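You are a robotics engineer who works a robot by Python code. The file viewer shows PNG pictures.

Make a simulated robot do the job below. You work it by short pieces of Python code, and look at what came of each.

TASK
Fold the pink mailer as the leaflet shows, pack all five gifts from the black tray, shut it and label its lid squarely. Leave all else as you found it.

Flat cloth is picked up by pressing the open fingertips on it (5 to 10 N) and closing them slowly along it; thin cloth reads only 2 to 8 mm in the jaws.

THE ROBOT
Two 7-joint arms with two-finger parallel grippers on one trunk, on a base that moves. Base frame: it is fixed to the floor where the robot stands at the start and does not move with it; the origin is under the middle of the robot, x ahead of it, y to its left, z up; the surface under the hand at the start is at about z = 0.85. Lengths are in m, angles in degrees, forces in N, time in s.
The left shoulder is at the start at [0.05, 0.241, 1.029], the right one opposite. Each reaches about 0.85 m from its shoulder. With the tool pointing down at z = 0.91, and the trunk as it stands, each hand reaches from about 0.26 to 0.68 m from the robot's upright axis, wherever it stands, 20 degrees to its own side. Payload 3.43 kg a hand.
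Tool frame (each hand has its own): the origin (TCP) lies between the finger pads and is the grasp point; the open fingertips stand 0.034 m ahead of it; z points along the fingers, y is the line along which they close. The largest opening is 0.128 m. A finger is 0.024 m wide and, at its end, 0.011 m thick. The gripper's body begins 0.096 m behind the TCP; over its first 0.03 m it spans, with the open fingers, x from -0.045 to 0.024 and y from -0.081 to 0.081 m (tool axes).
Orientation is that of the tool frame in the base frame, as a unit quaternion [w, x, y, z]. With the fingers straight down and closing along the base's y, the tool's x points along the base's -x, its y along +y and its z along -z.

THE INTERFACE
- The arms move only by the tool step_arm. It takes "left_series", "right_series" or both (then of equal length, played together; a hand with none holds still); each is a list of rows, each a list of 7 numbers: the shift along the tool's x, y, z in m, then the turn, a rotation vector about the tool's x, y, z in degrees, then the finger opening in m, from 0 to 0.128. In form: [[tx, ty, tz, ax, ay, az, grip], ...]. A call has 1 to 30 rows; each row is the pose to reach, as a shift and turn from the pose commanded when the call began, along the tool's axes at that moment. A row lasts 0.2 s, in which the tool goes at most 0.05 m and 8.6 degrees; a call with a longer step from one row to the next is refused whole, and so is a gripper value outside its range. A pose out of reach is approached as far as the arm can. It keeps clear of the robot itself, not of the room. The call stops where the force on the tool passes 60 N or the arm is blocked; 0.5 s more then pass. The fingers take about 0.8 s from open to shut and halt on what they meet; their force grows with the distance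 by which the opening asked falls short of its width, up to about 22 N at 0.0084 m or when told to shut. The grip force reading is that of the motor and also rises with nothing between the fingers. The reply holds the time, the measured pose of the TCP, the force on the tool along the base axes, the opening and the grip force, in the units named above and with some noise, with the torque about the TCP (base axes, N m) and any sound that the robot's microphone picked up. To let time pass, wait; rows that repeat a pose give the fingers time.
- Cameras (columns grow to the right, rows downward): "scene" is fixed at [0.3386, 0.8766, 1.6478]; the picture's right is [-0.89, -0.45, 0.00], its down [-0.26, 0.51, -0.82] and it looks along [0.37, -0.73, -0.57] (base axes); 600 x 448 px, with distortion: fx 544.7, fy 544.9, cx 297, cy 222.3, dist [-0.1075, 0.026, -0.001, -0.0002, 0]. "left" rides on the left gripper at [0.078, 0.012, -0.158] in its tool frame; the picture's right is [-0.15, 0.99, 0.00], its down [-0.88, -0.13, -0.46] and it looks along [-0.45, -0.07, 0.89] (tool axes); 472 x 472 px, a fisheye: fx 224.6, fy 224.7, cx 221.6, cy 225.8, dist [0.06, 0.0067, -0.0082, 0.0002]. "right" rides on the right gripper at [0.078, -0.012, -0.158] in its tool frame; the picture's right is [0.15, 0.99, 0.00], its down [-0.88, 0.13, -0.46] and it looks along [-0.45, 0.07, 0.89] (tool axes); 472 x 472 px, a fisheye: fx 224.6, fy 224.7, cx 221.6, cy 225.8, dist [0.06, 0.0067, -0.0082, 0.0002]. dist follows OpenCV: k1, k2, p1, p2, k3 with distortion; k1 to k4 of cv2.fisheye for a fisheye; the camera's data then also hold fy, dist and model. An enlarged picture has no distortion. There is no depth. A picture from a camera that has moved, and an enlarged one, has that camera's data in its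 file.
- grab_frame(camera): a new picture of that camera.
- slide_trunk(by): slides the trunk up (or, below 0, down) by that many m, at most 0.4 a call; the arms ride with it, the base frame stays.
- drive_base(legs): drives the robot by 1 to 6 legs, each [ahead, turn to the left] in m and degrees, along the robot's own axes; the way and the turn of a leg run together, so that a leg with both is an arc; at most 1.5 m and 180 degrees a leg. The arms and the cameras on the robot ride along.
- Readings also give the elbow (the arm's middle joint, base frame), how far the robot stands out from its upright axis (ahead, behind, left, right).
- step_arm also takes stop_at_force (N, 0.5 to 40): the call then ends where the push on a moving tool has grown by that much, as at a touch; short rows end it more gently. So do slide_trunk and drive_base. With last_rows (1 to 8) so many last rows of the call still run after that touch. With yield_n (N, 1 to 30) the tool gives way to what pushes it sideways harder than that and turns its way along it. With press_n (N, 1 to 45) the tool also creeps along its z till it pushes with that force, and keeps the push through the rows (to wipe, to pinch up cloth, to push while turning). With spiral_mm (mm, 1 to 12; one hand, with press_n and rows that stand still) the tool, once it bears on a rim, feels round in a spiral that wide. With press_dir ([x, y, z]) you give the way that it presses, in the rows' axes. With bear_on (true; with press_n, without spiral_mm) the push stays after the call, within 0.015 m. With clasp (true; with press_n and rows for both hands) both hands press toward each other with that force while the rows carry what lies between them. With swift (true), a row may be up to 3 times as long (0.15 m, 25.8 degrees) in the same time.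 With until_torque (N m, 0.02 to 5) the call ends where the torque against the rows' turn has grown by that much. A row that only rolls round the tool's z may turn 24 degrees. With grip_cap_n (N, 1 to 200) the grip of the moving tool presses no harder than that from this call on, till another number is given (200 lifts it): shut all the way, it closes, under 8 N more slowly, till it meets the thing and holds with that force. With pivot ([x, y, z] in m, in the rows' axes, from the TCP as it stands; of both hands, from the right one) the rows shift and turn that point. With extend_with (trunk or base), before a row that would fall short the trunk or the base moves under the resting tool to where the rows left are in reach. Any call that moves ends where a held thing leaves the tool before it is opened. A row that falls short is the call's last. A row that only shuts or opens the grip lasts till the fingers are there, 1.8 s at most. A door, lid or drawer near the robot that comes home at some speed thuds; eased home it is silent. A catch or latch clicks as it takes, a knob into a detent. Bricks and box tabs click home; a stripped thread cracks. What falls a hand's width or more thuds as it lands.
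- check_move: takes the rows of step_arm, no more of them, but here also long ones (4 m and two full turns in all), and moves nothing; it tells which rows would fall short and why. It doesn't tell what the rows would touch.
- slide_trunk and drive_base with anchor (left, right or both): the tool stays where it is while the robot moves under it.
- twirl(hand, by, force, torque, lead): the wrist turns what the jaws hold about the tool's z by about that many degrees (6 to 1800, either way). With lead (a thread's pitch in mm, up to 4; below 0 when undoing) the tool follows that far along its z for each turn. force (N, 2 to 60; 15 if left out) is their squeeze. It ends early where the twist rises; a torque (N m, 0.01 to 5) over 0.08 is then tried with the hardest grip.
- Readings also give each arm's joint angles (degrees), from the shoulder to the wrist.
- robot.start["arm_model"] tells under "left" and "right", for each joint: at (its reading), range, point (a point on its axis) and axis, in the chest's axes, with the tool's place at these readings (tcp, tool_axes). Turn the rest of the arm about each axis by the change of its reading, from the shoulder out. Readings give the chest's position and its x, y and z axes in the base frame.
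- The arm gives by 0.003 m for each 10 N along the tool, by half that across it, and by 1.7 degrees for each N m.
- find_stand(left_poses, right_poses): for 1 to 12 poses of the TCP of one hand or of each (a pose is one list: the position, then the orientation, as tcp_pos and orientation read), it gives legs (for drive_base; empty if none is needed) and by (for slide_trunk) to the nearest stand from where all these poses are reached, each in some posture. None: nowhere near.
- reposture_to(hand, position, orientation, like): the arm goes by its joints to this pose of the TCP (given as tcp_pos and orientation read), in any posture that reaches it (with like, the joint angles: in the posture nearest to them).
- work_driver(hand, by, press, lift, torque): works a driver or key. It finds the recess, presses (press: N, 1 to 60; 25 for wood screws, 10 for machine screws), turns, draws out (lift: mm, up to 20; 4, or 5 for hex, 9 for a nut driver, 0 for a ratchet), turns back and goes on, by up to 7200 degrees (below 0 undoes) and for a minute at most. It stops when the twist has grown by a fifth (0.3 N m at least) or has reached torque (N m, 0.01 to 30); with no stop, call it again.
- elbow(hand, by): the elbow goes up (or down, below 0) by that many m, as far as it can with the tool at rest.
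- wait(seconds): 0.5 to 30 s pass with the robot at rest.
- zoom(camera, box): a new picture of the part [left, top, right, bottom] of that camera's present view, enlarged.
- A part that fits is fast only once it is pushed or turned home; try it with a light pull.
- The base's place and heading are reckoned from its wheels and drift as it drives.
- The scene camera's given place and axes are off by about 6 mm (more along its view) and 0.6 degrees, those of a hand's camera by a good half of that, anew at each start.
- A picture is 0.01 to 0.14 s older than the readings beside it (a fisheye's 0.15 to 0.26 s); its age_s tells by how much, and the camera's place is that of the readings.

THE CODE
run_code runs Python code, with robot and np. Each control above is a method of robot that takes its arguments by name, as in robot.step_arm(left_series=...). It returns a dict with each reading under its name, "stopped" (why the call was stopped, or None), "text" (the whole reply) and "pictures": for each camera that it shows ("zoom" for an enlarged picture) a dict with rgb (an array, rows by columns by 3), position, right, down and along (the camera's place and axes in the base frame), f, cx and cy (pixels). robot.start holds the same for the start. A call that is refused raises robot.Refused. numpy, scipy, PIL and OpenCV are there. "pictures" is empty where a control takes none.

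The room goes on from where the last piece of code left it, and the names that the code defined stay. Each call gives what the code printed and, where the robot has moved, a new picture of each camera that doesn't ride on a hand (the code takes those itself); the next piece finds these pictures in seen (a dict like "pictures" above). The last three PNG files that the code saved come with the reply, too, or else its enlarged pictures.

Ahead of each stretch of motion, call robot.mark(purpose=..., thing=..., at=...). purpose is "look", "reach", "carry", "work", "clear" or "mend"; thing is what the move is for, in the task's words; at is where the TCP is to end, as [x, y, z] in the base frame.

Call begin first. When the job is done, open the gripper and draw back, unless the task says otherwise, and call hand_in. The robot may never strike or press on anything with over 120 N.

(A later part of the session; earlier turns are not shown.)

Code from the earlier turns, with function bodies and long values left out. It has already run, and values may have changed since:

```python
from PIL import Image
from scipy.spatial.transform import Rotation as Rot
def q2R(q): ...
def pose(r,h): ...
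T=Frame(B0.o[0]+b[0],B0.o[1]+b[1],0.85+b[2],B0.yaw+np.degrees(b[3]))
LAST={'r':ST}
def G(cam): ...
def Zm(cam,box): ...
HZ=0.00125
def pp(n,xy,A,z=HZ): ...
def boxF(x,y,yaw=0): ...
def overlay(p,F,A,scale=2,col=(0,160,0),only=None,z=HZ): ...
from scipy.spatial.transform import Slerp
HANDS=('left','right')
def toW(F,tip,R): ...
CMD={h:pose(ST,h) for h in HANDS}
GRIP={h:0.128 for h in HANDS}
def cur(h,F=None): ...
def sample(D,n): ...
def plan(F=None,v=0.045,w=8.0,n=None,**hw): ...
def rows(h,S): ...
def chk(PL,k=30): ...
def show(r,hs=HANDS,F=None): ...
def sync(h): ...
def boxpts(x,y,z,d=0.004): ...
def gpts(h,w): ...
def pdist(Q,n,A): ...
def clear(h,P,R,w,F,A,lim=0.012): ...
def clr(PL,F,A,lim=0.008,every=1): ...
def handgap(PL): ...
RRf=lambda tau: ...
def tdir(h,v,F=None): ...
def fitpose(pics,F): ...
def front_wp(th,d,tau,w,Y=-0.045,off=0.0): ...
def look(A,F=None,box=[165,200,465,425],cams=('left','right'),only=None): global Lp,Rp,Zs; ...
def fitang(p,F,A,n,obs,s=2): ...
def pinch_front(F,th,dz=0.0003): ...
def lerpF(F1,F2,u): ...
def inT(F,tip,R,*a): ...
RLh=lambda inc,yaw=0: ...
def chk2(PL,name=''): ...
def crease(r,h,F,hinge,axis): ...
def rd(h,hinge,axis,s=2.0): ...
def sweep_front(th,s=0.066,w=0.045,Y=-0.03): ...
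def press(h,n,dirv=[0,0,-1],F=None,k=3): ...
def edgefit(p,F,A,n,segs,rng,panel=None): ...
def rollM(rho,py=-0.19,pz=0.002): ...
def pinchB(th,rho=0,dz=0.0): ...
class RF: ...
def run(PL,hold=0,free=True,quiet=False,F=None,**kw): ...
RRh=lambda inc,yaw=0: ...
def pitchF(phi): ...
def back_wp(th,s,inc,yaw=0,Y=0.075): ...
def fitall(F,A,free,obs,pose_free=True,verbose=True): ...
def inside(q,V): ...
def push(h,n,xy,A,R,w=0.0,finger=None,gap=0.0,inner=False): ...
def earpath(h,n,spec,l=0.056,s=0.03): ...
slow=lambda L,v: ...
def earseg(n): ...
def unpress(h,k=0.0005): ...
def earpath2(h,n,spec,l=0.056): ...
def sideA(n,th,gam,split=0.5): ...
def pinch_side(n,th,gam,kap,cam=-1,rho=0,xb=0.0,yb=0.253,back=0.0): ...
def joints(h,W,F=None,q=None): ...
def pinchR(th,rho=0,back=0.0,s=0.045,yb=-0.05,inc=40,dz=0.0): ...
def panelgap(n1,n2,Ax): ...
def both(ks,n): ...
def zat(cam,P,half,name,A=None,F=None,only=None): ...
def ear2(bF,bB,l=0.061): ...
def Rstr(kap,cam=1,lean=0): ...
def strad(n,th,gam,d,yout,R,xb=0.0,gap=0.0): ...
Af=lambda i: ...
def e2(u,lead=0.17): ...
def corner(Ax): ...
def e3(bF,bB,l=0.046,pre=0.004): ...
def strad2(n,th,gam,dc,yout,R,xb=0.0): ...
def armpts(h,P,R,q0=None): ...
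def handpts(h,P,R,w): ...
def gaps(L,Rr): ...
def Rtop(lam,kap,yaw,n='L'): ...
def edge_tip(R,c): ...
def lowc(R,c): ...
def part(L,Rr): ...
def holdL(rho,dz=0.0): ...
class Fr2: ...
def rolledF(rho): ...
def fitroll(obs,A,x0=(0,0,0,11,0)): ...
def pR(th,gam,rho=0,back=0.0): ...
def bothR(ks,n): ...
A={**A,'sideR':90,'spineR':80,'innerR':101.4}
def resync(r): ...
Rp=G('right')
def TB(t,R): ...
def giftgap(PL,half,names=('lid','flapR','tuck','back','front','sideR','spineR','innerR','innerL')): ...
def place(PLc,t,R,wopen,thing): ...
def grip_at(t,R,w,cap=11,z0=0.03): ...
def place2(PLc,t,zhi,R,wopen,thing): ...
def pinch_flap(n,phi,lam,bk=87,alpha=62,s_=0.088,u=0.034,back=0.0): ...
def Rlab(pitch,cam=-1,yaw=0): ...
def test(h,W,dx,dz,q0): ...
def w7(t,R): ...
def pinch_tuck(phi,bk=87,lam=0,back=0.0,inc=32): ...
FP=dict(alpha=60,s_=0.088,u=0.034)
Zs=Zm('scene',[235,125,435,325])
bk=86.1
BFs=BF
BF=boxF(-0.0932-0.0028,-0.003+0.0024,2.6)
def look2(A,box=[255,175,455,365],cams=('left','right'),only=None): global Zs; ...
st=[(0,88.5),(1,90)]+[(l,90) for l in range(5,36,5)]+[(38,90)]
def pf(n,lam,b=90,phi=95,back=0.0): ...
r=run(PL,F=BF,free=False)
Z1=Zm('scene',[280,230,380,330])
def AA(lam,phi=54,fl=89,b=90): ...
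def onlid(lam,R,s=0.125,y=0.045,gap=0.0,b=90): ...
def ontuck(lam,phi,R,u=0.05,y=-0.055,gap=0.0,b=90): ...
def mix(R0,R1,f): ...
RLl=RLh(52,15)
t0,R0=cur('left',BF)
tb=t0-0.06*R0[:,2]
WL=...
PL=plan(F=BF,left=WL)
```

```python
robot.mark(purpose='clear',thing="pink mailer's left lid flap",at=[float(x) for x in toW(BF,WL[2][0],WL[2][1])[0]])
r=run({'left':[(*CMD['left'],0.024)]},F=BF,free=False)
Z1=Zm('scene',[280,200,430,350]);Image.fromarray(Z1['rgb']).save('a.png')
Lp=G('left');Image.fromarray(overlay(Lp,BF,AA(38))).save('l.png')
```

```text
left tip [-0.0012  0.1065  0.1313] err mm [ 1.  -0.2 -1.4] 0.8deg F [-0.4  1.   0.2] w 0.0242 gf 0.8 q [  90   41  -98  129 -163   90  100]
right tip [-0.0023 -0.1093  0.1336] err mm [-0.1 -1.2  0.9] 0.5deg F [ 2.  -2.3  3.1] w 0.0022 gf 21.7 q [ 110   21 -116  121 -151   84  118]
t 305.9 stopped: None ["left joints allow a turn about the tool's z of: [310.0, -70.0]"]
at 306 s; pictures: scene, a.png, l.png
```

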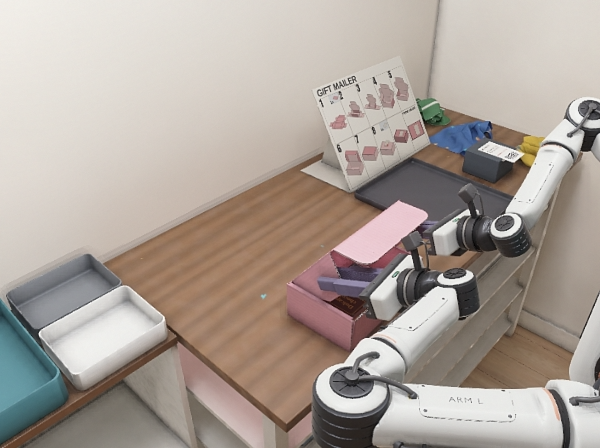

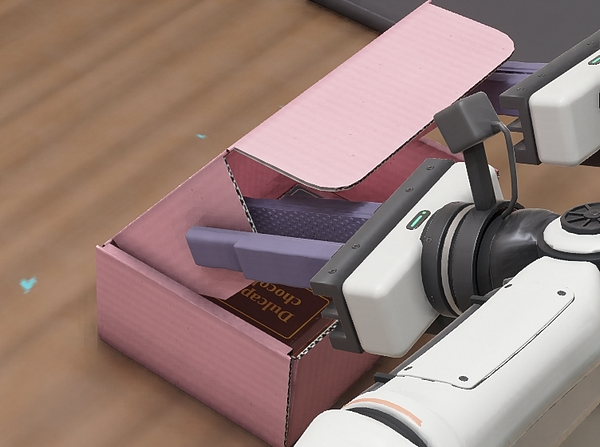

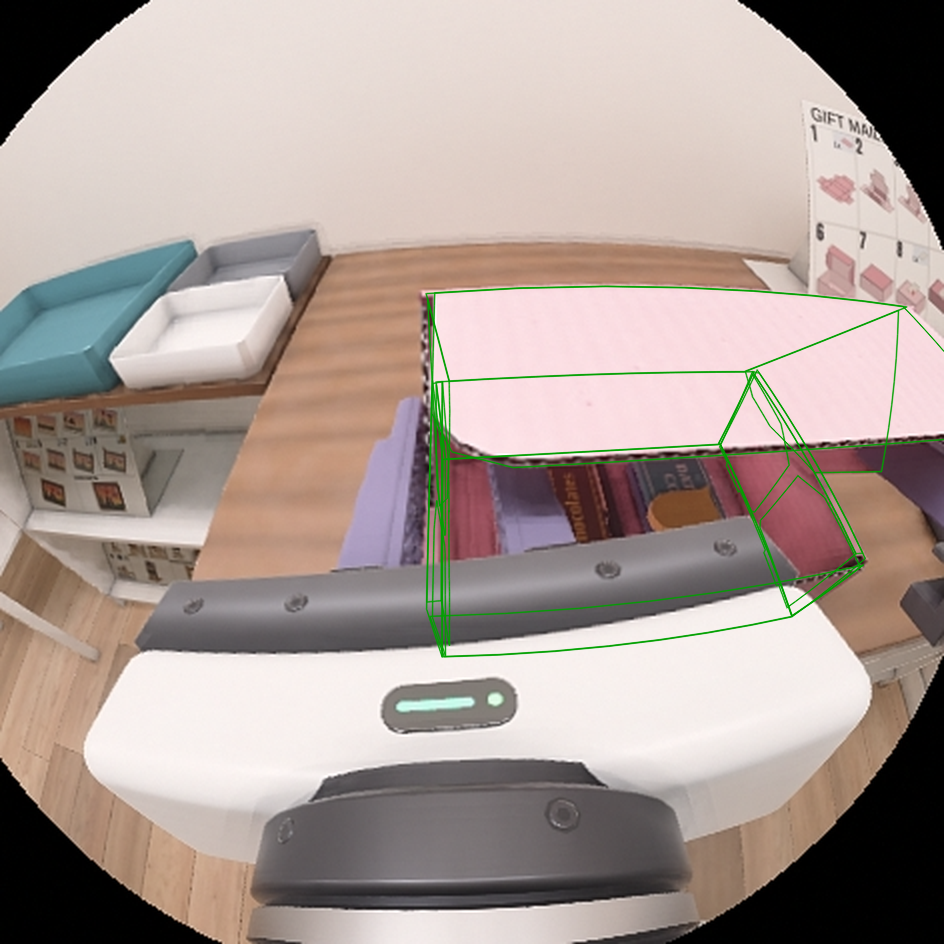

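```python
robot.mark(purpose='reach',thing="pink mailer's lid",at=[float(x) for x in toW(BF,*onlid(38,RLl)[:2])[0]])
t0,R0=cur('left',BF);tb=t0-0.06*R0[:,2]
WL=[(t0-0.03*R0[:,2]+[0,0.004,0],R0,0.024,0.025),(tb+[0,0.007,0],R0,0.024,0.03),(np.array([-0.06,0.152,0.175]),mix(R0,RLl,0.3),0.024),(np.array([-0.03,0.15,0.222]),mix(R0,RLl,0.65),0.0),(np.array([0.022,0.095,0.222]),RLl,0.0),(*onlid(38,RLl,gap=0.016)[:2],0.0),(*onlid(38,RLl,gap=0.004)[:2],0.0,0.012)]
PL=plan(F=BF,w=7.5,left=WL)
PL['left']=[(P,R,0.024 if g>0.0235 else 0.0) for P,R,g in PL['left']]
r=run(PL,F=BF)
look2(AA(38))
```

```text
left tip [0.018  0.043  0.1934] err mm [-0.4 -0.9 -0.3] 0.8deg F [ 0.5 -0.1  0.2] w 0.0 gf 15.6 q [103  36 -86  72 -61  73 -37]
right tip [-0.004  -0.1092  0.1328] err mm [-1.8 -1.1  0. ] 0.7deg F [-0.1 -0.9  3.8] w 0.0022 gf 22.4 q [ 110   21 -116  121 -151   84  118]
t 309.6 stopped: None ["left joints allow a turn about the tool's z of: [140.0, -230.0]"]
at 310 s; pictures: scene, l.png, r.png, s.png
```

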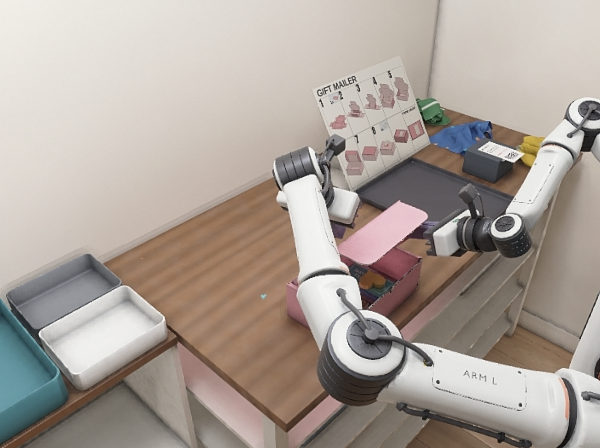

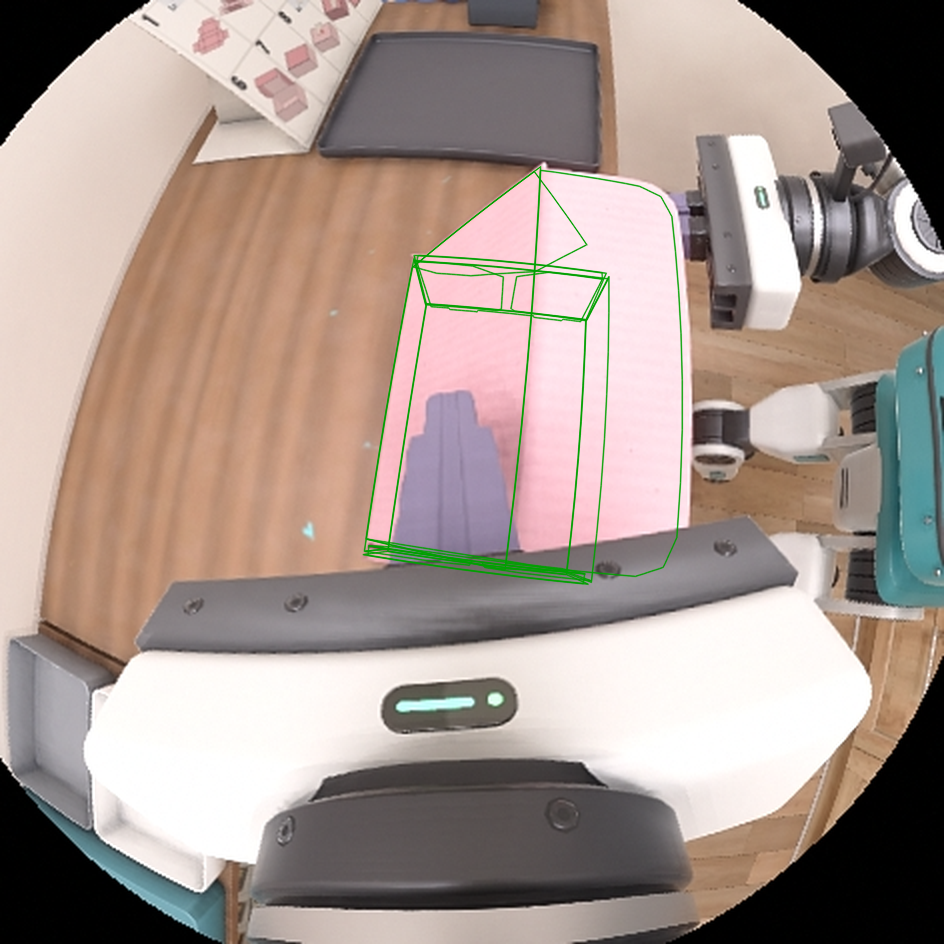

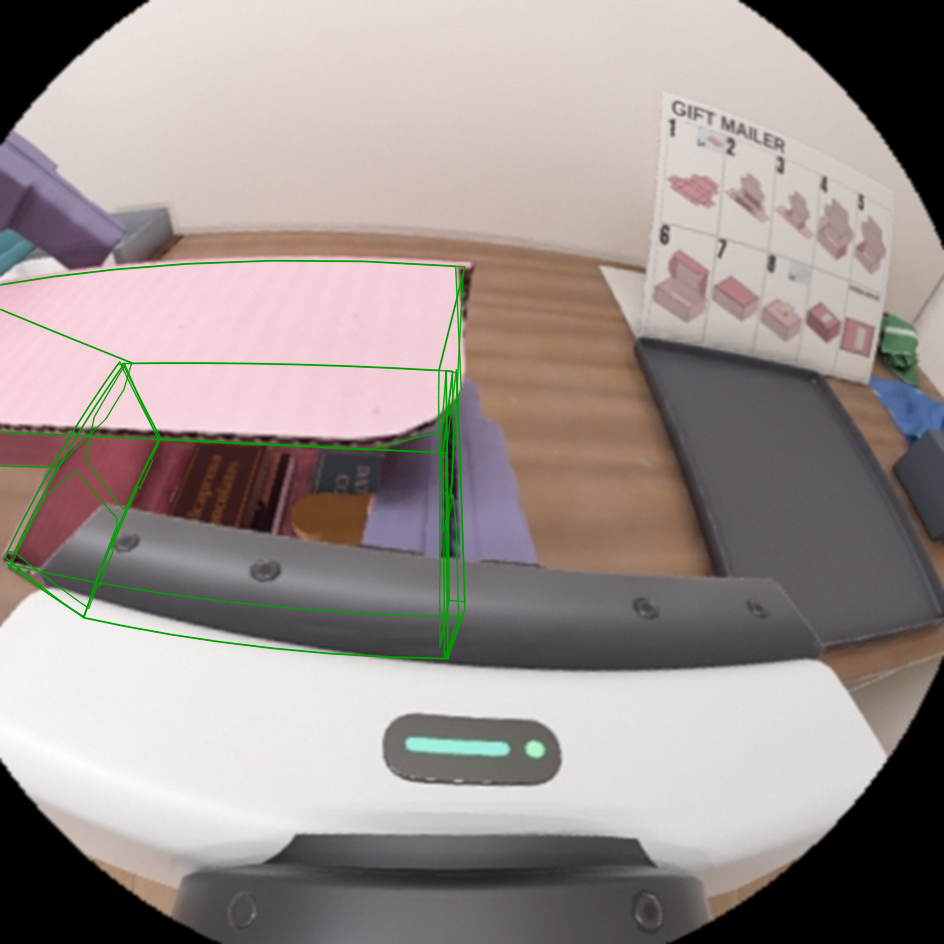

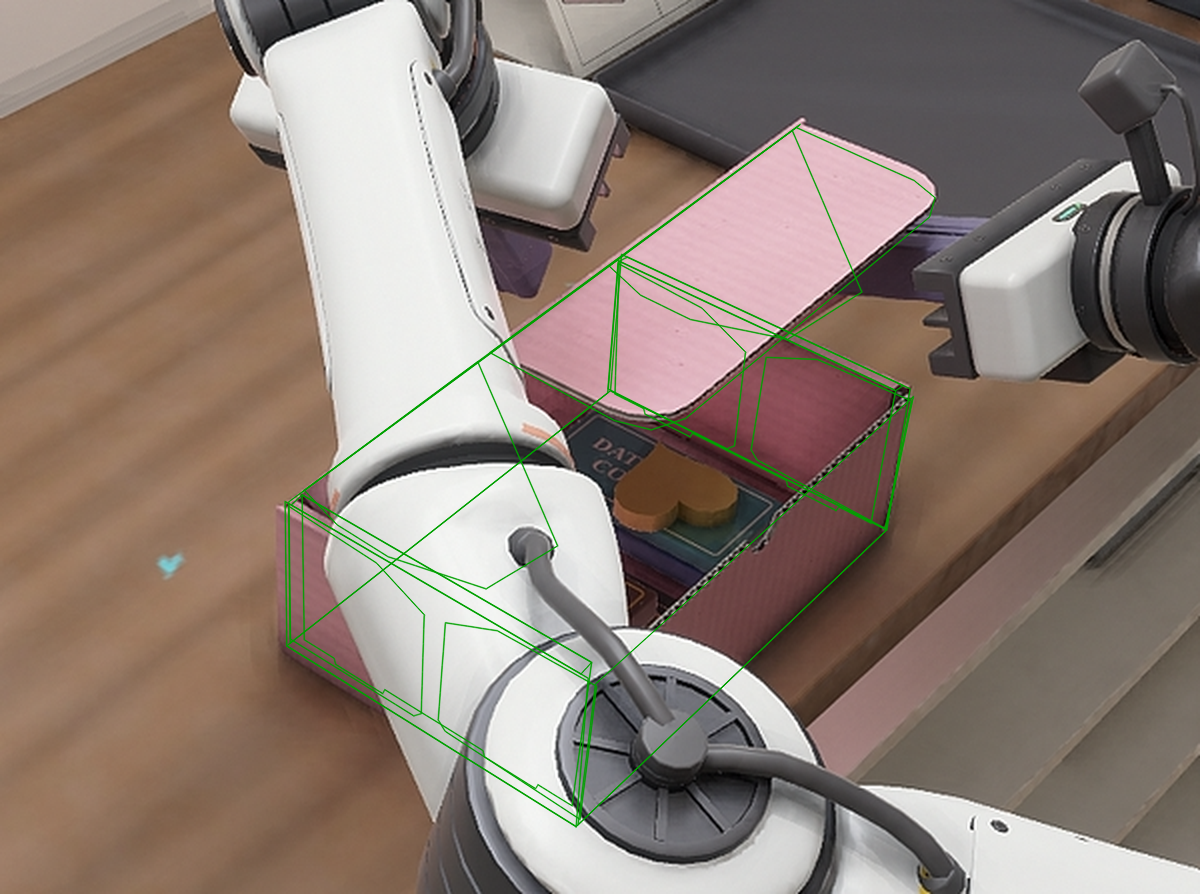

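```python
RRt=RRh(42,-70)
t0,R0=cur('right',BF);tb=t0-0.06*R0[:,2];print(t0)
WRa=[(t0-0.03*R0[:,2]+[0,-0.004,0],R0,0.024,0.025),(tb+[0,-0.008,0],R0,0.024,0.03),(np.array([-0.075,-0.15,0.168]),mix(R0,RRt,0.3),0.024)]
WRb=[(np.array([-0.10,-0.14,0.205]),mix(R0,RRt,0.7),0.0),(np.array([-0.108,-0.08,0.20]),RRt,0.0),(*ontuck(56,52,RRt,u=0.052,y=-0.035,gap=0.015)[:2],0.0)]
WLb=[(*onlid(l,RLl)[:2],0.0) for l in (42,46,50,53,56)]
for w_ in WRa: print('a',clear('right',*toW(BF,w_[0],w_[1]),w_[2],BF,AA(38),0.012))
for w_,l in zip(WRb,(46,52,56)): print('b',np.round(w_[0],3),clear('right',*toW(BF,w_[0],w_[1]),w_[2],BF,AA(l),0.02))
seq=[(56,52,0.052),(56,65,0.052),(56,80,0.052),(56,95,0.052),(57,106,0.052),(61,106,0.048),(65,103,0.043),(69,100,0.037)]
WRc=[(*ontuck(l,p,RRt,u=u,y=-0.035)[:2],0.0) for l,p,u in seq]
for (l,p,u),w_ in zip(seq,WRc):
    tt=pp('tuck',[0.3905,0],AA(l,p))[0]
    print(l,p,np.round(w_[0],3),'tuck tip',np.round(tt[[0,2]],4),clear('right',*toW(BF,w_[0],w_[1]),0.0,BF,AA(l,p),0.02),part((*toW(BF,*onlid(l,RLl)[:2]),0.0),(*toW(BF,w_[0],w_[1]),0.0)))
_=joints('right',WRa+WRb+WRc[::2])
```

```text
[-0.0022 -0.1081  0.1328]
a ['f+-flapR 9', 'f--flapR 10']
a []
a []
b [-0.1   -0.14   0.205] []
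b [-0.108 -0.08   0.2  ] []
b [-0.103 -0.035  0.175] ['f+-tuck 17', 'f--tuck 18']
56 52 [-0.099 -0.035  0.16 ] tuck tip [-0.1197  0.1445] ['f+-tuck 0', 'f--tuck 1'] [(90, 'f+', 'f-'), (94, 'f+', 'f+')]
56 65 [-0.095 -0.035  0.147] tuck tip [-0.1125  0.1286] ['f+-tuck -0', 'f--tuck 2'] [(88, 'f+', 'f-'), (92, 'f+', 'f+')]
56 80 [-0.086 -0.035  0.134] tuck tip [-0.1     0.1129] ['f+-tuck 0', 'f--tuck 3'] [(85, 'f+', 'f-'), (90, 'f+', 'f+')]
56 95 [-0.078 -0.035  0.126] tuck tip [-0.0838  0.1009] ['f+-tuck 0', 'f--tuck 3'] [(83, 'f+', 'f-'), (88, 'f+', 'f+')]
57 106 [-0.072 -0.035  0.119] tuck tip [-0.0705  0.0924] ['f+-tuck 0', 'f--tuck 4'] [(82, 'f+', 'f-'), (87, 'f+', 'f+')]
61 106 [-0.074 -0.035  0.112] tuck tip [-0.0708  0.0819] ['f+-front 20', 'f+-tuck 0', 'f--front 20', 'f--tuck 4'] [(80, 'f+', 'f-'), (85, 'f+', 'f+')]
65 103 [-0.077 -0.035  0.108] tuck tip [-0.0743  0.0722] ['f+-front 15', 'f+-tuck -0', 'f--front 15', 'f--tuck 4'] [(77, 'f+', 'f-'), (83, 'f+', 'f+')]
69 100 [-0.08  -0.035  0.103] tuck tip [-0.0771  0.0621] ['f+-front 11', 'f+-tuck -0', 'f--front 12', 'f--tuck 4'] [(74, 'f+', 'f-'), (81, 'f+', 'f+')]
  q [ 111   21 -115  126 -149   89  119] err 0.000 0.0 elbow [-0.35 -0.39  0.37] wrist [-0.37 -0.11  0.25]
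  q [ 114   21 -114  132 -146   92  122] err 0.000 0.0 elbow [-0.35 -0.39  0.38] wrist [-0.4  -0.12  0.26]
  q [ 108   41 -101  139 -143   85  100] err 0.000 0.0 elbow [-0.39 -0.48  0.34] wrist [-0.4  -0.18  0.29]
  q [ 112   47  -90  137 -121   78   81] err 0.000 0.0 elbow [-0.42 -0.5   0.36] wrist [-0.4  -0.2   0.36]
  q [ 113   37  -89  130 -112   75   76] err 0.000 0.0 elbow [-0.39 -0.46  0.37] wrist [-0.39 -0.16  0.38]
  q [ 113   28  -93  126 -117   75   84] err 0.000 0.0 elbow [-0.36 -0.42  0.38] wrist [-0.38 -0.12  0.36]
  q [ 111   28  -95  126 -120   74   85] err 0.000 0.0 elbow [-0.36 -0.42  0.37] wrist [-0.38 -0.12  0.34]
  q [ 107   27  -97  125 -125   73   84] err 0.000 0.0 elbow [-0.35 -0.42  0.35] wrist [-0.37 -0.12  0.31]
  q [ 104   27  -97  123 -128   72   83] err 0.000 0.0 elbow [-0.35 -0.41  0.33] wrist [-0.35 -0.12  0.3 ]
  q [ 102   27  -98  124 -131   72   84] err 0.000 0.0 elbow [-0.35 -0.41  0.33] wrist [-0.36 -0.12  0.29]
at 310 s; pictures: none, as the robot has not moved
```

```python
robot.mark(purpose='clear',thing="pink mailer's right lid flap",at=[float(x) for x in toW(BF,WRa[-1][0],WRa[-1][1])[0]])
Pl=toW(BF,*onlid(38.5,RLl)[:2])
r=run({'left':[(*Pl,0.0)],'right':[(*CMD['right'],0.0)]},F=BF,free=False,quiet=True)
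r=run({'right':[(*CMD['right'],0.024)]},F=BF,free=False)
look2(AA(38.5))
```

```text
left tip [0.0148 0.0457 0.1902] err mm [ 0.5  0.7 -0.9] 0.9deg F [1.  0.5 0.1] w 0.0 gf 15.7 q [103  37 -86  74 -61  73 -36]
right tip [-0.0028 -0.1069  0.1312] err mm [-0.6  1.3 -1.5] 0.7deg F [ 0.3 -0.4 -0.5] w 0.0244 gf 0.0 q [ 110   21 -116  121 -151   84  118]
t 310.8 stopped: None ["right joints allow a turn about the tool's z of: [70.0, -320.0]"]
at 311 s; pictures: scene, l.png, r.png, s.png
```

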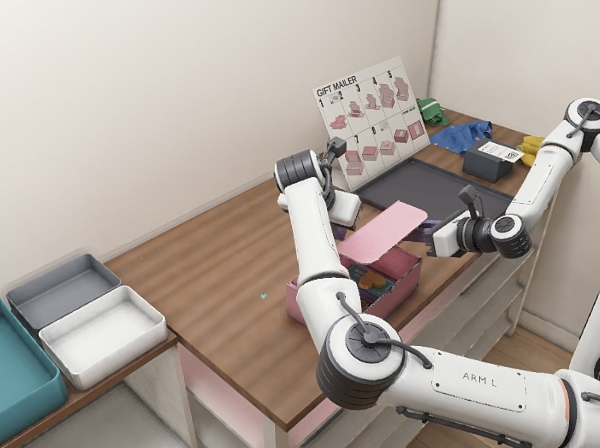

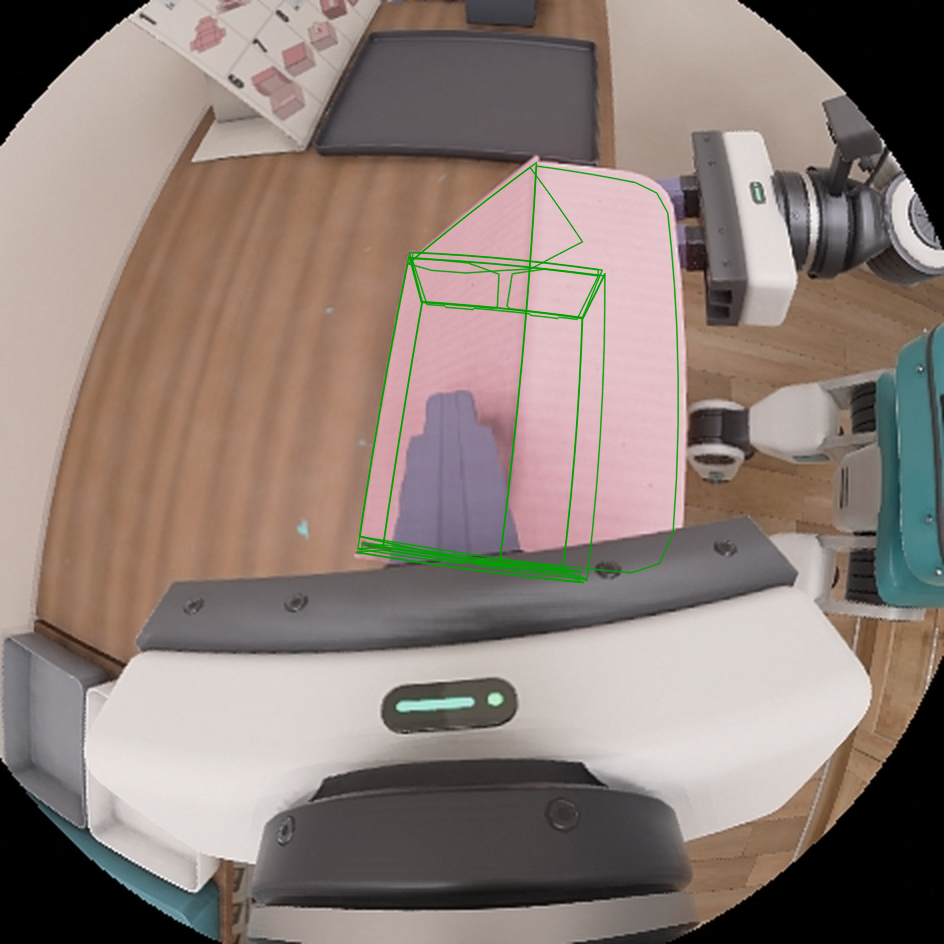

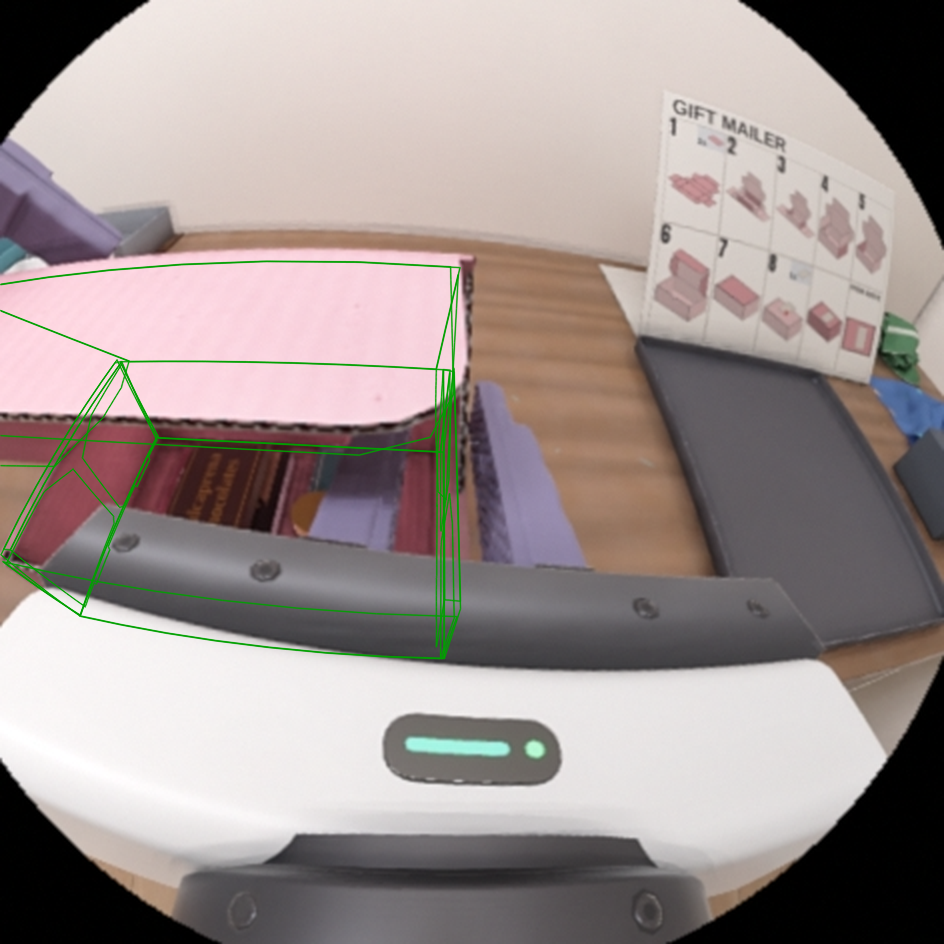

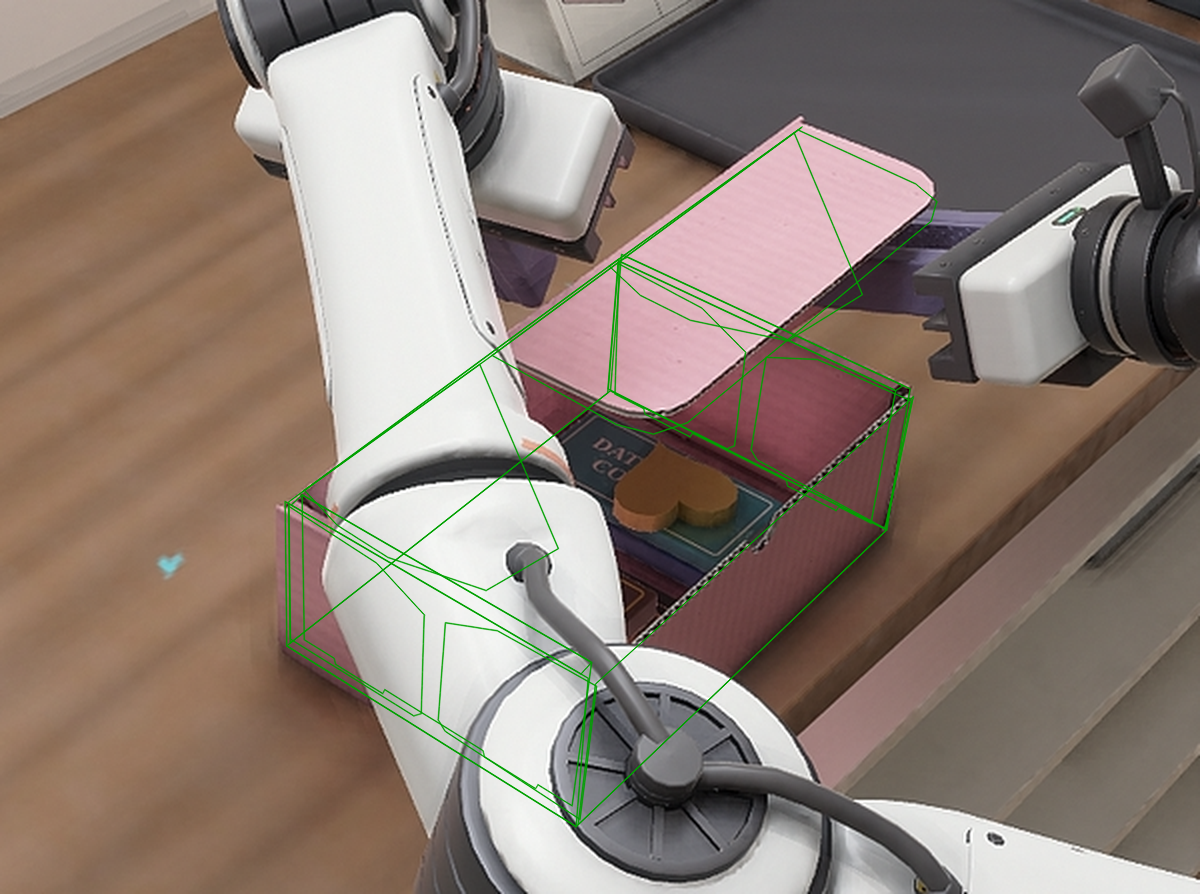

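```python
PL=plan(F=BF,right=WRa)
N1=len(PL['right'])
PL['left']=[(*CMD['left'],0.0)]*N1
sv={h:(CMD[h],GRIP[h]) for h in HANDS}
CMD['right']=PL['right'][-1][:2];GRIP['right']=0.024
P2=plan(F=BF,n=7,right=WRb,left=WLb)
P2['right']=[(P,R,0.0) for P,R,g in P2['right']]
for h in HANDS: CMD[h],GRIP[h]=sv[h]
N2=len(P2['right'])
for i in range(N2): print(i,clear('right',*P2['right'][i][:2],0.024 if i<3 else 0.0,BF,AA(38.5+17.5*(i+1)/N2,52),0.02))
r=run({'right':PL['right']},F=BF,quiet=True)
print(r['stopped'])
if not r['stopped']:
    robot.mark(purpose='work',thing="pink mailer's lid and tuck flap",at=[float(x) for x in toW(BF,WRb[-1][0],WRb[-1][1])[0]])
    r=run(P2,F=BF,free=False)
look2(AA(56,52))
```

```text
0 ['f--tuck 15']
1 ['f--tuck 17']
2 []
3 []
4 []
5 []
6 ['f+-tuck 15', 'f--tuck 16']
None
left tip [-0.015   0.0451  0.166 ] err mm [0.9 0.1 0.7] 0.8deg F [ 1.4 -0.6  2.8] w 0.0 gf 16.0 q [101  43 -87  85 -63  68 -32]
right tip [-0.1049 -0.0369  0.1754] err mm [-1.6 -1.9  0.8] 0.6deg F [ 0.4 -0.2  0.4] w 0.0001 gf 16.0 q [ 126   27 -105  127 -113   63   89]
t 313.9 stopped: None ["left joints allow a turn about the tool's z of: [140.0, -230.0]", "right joints allow a turn about the tool's z of: [120.0, -300.0]"]
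at 314 s; pictures: scene, l.png, r.png, s.png
```

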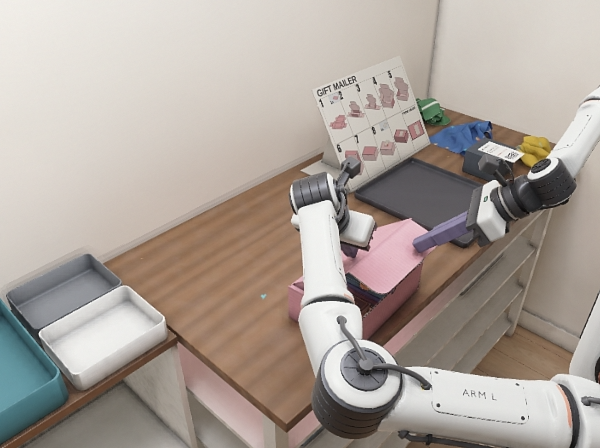

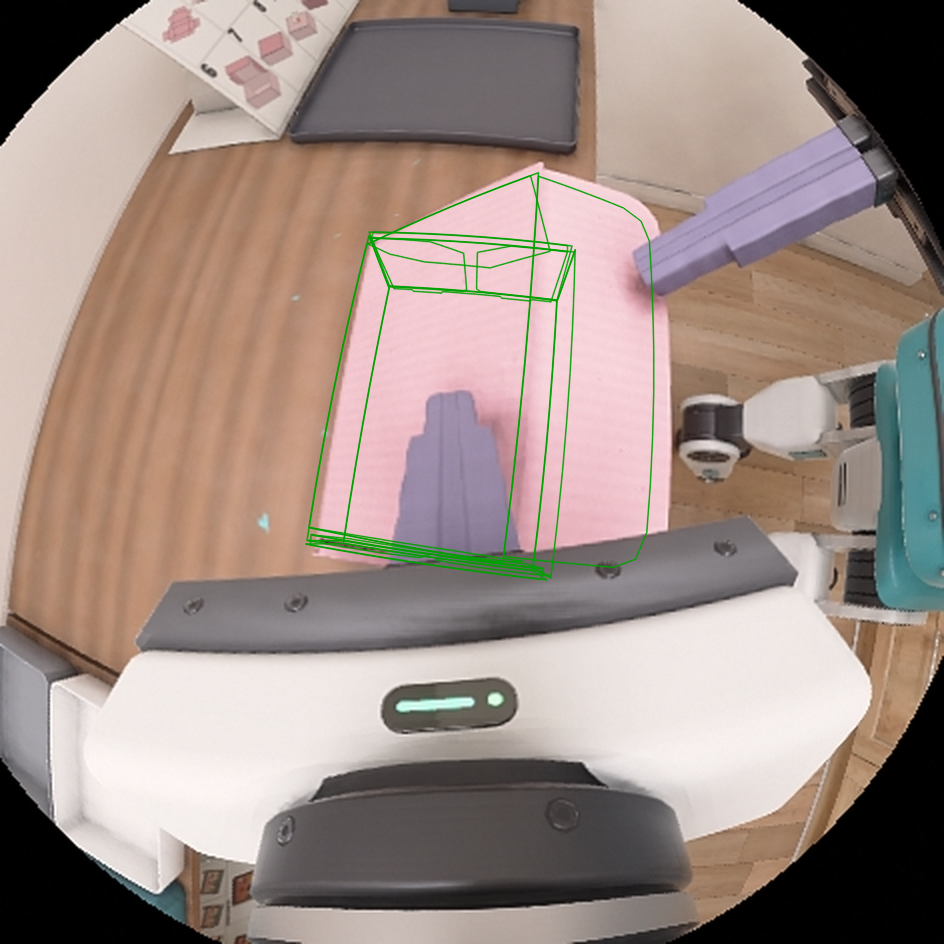

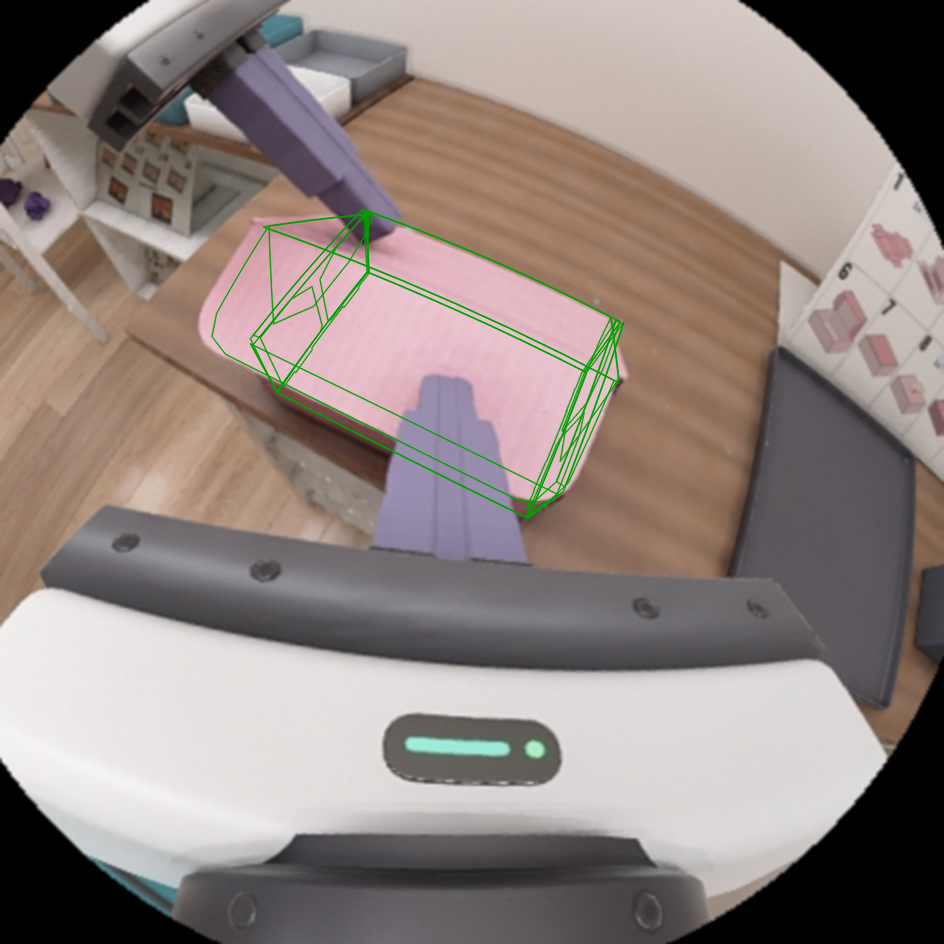

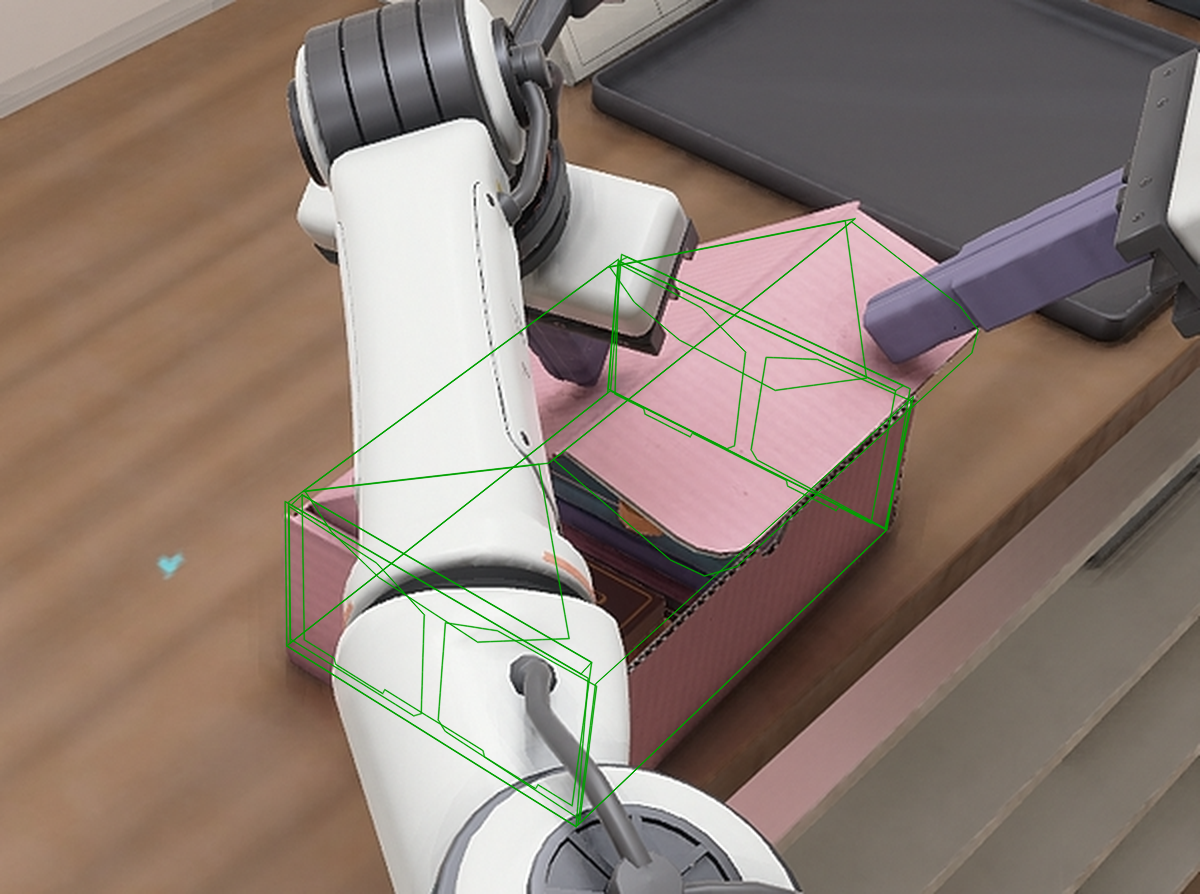

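```python
Ax=AA(54,52)
obs=[(Lp,'lid',(0.3135,-0.111),(542,163)),(Rp,'lid',(0.3135,0.111),(252,218)),(Rp,'lid',(0.3135,-0.111),(627,377)),
     (Lp,'sideL',(0.0795,0.205),(313,552),0.0)]
z1=zat('left',np.array([0.0795,0.115,0.085]),40,'a.png',Ax,BF)
z2=zat('right',np.array([0.0,-0.115,0.1]),75,'b.png',Ax,BF)
z3=zat('right',np.array([-0.05,0.11,0.12]),65,'c.png',Ax,BF)
```

```text
at 314 s; pictures: a.png, b.png, c.png
```

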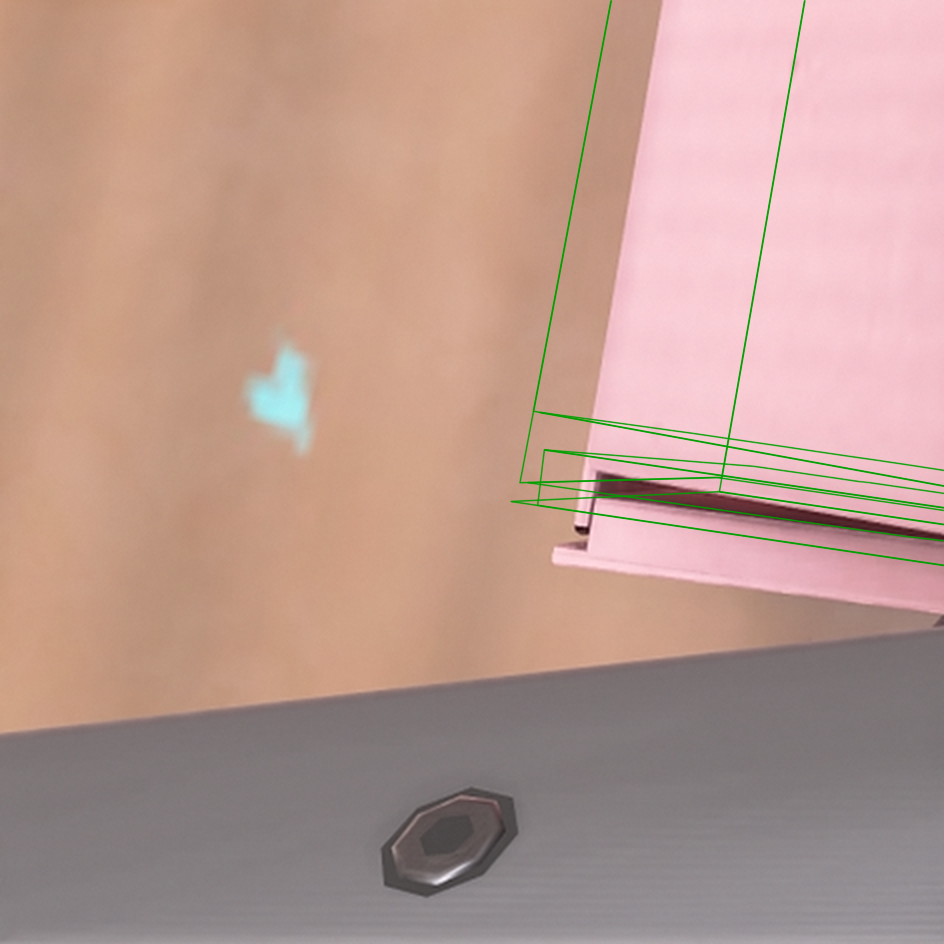

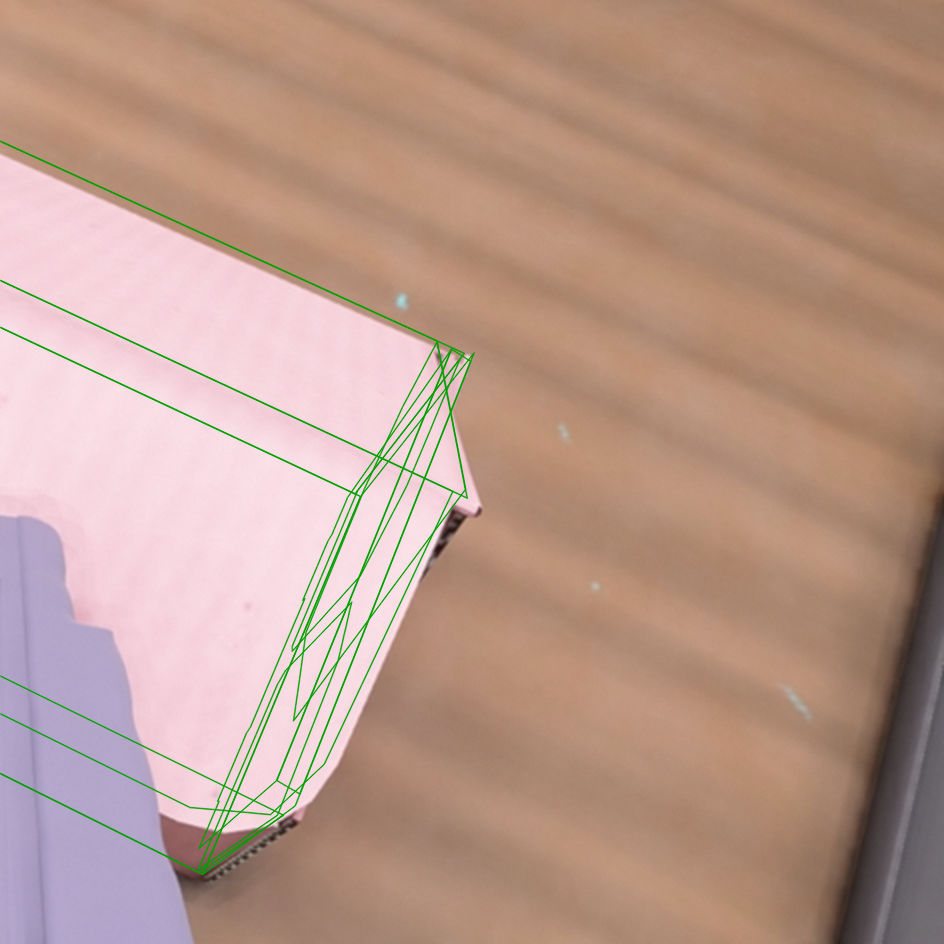

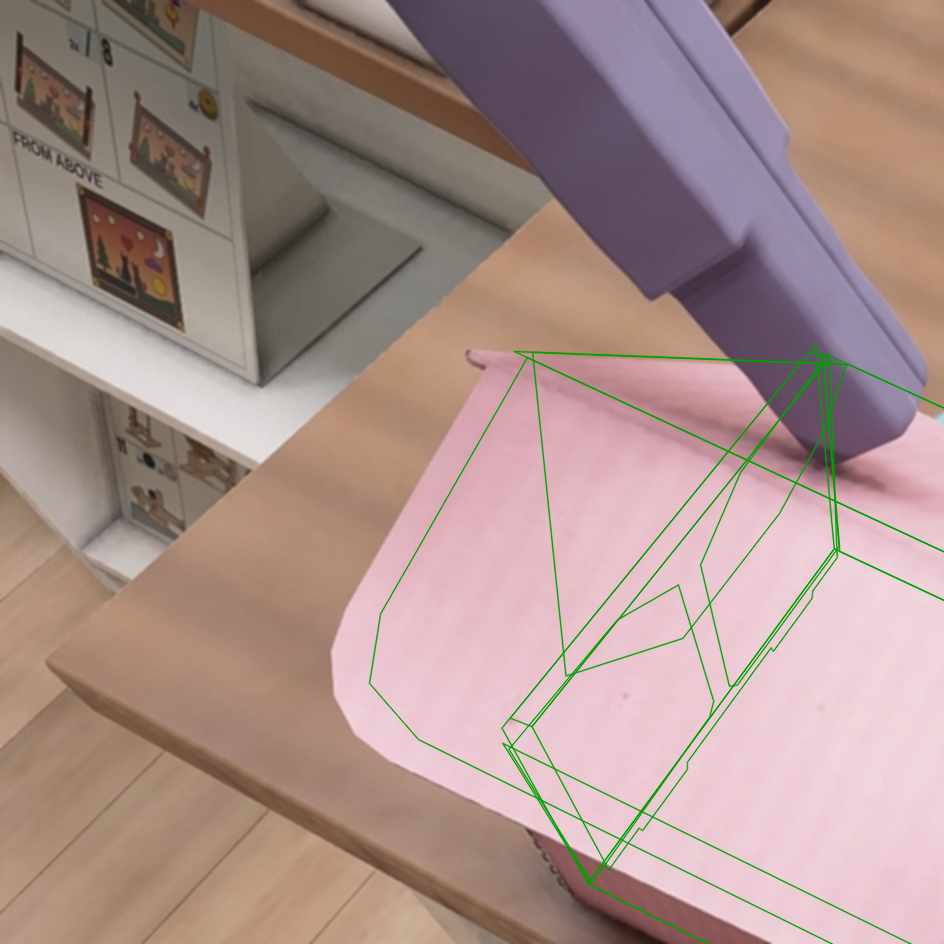

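```python
obs=[(Lp,'lid',(0.3135,-0.112),(542,163)),(z3,'lid',(0.3135,0.112),(468,356)),(z2,'lid',(0.3135,-0.112),(480,511)),
     (z1,'sideL',(0.0795,0.205),(553,557),HZ),(z1,'back',(0.1615,0.119),(581,528)),(z2,'base',(-0.0795,-0.1213),(205,880)),(z2,'sideR',(0.0795,-0.205),(470,357)),
     (z3,'tuck',(0.385,0.102),(332,690),0.0),(z3,'tuck',(0.3905,0.088),(385,757),0.0),(z2,'tuck',(0.372,-0.107),(337,765),0.0)]
F2,A2=fitall(BF,Ax,['lid','tuck','back'],obs)
print(T.l(BF.o),BF.yaw-T.yaw)
Image.fromarray(overlay(Lp,F2,A2)).save('l.png');Image.fromarray(overlay(Rp,F2,A2)).save('r.png')
```

```text
pose [-0.0995  0.0014  0.    ] 4.16 {'lid': np.float64(51.0), 'tuck': np.float64(51.1), 'back': np.float64(91.8)} res [ -6   0   6   1  -4 -13   2 -14   2  -2  -3  -6 -10 -10   0   5  -1  -5  -2   0]
[-0.096  -0.0006  0.    ] 2.5999999999999996
at 314 s; pictures: l.png, r.png
```

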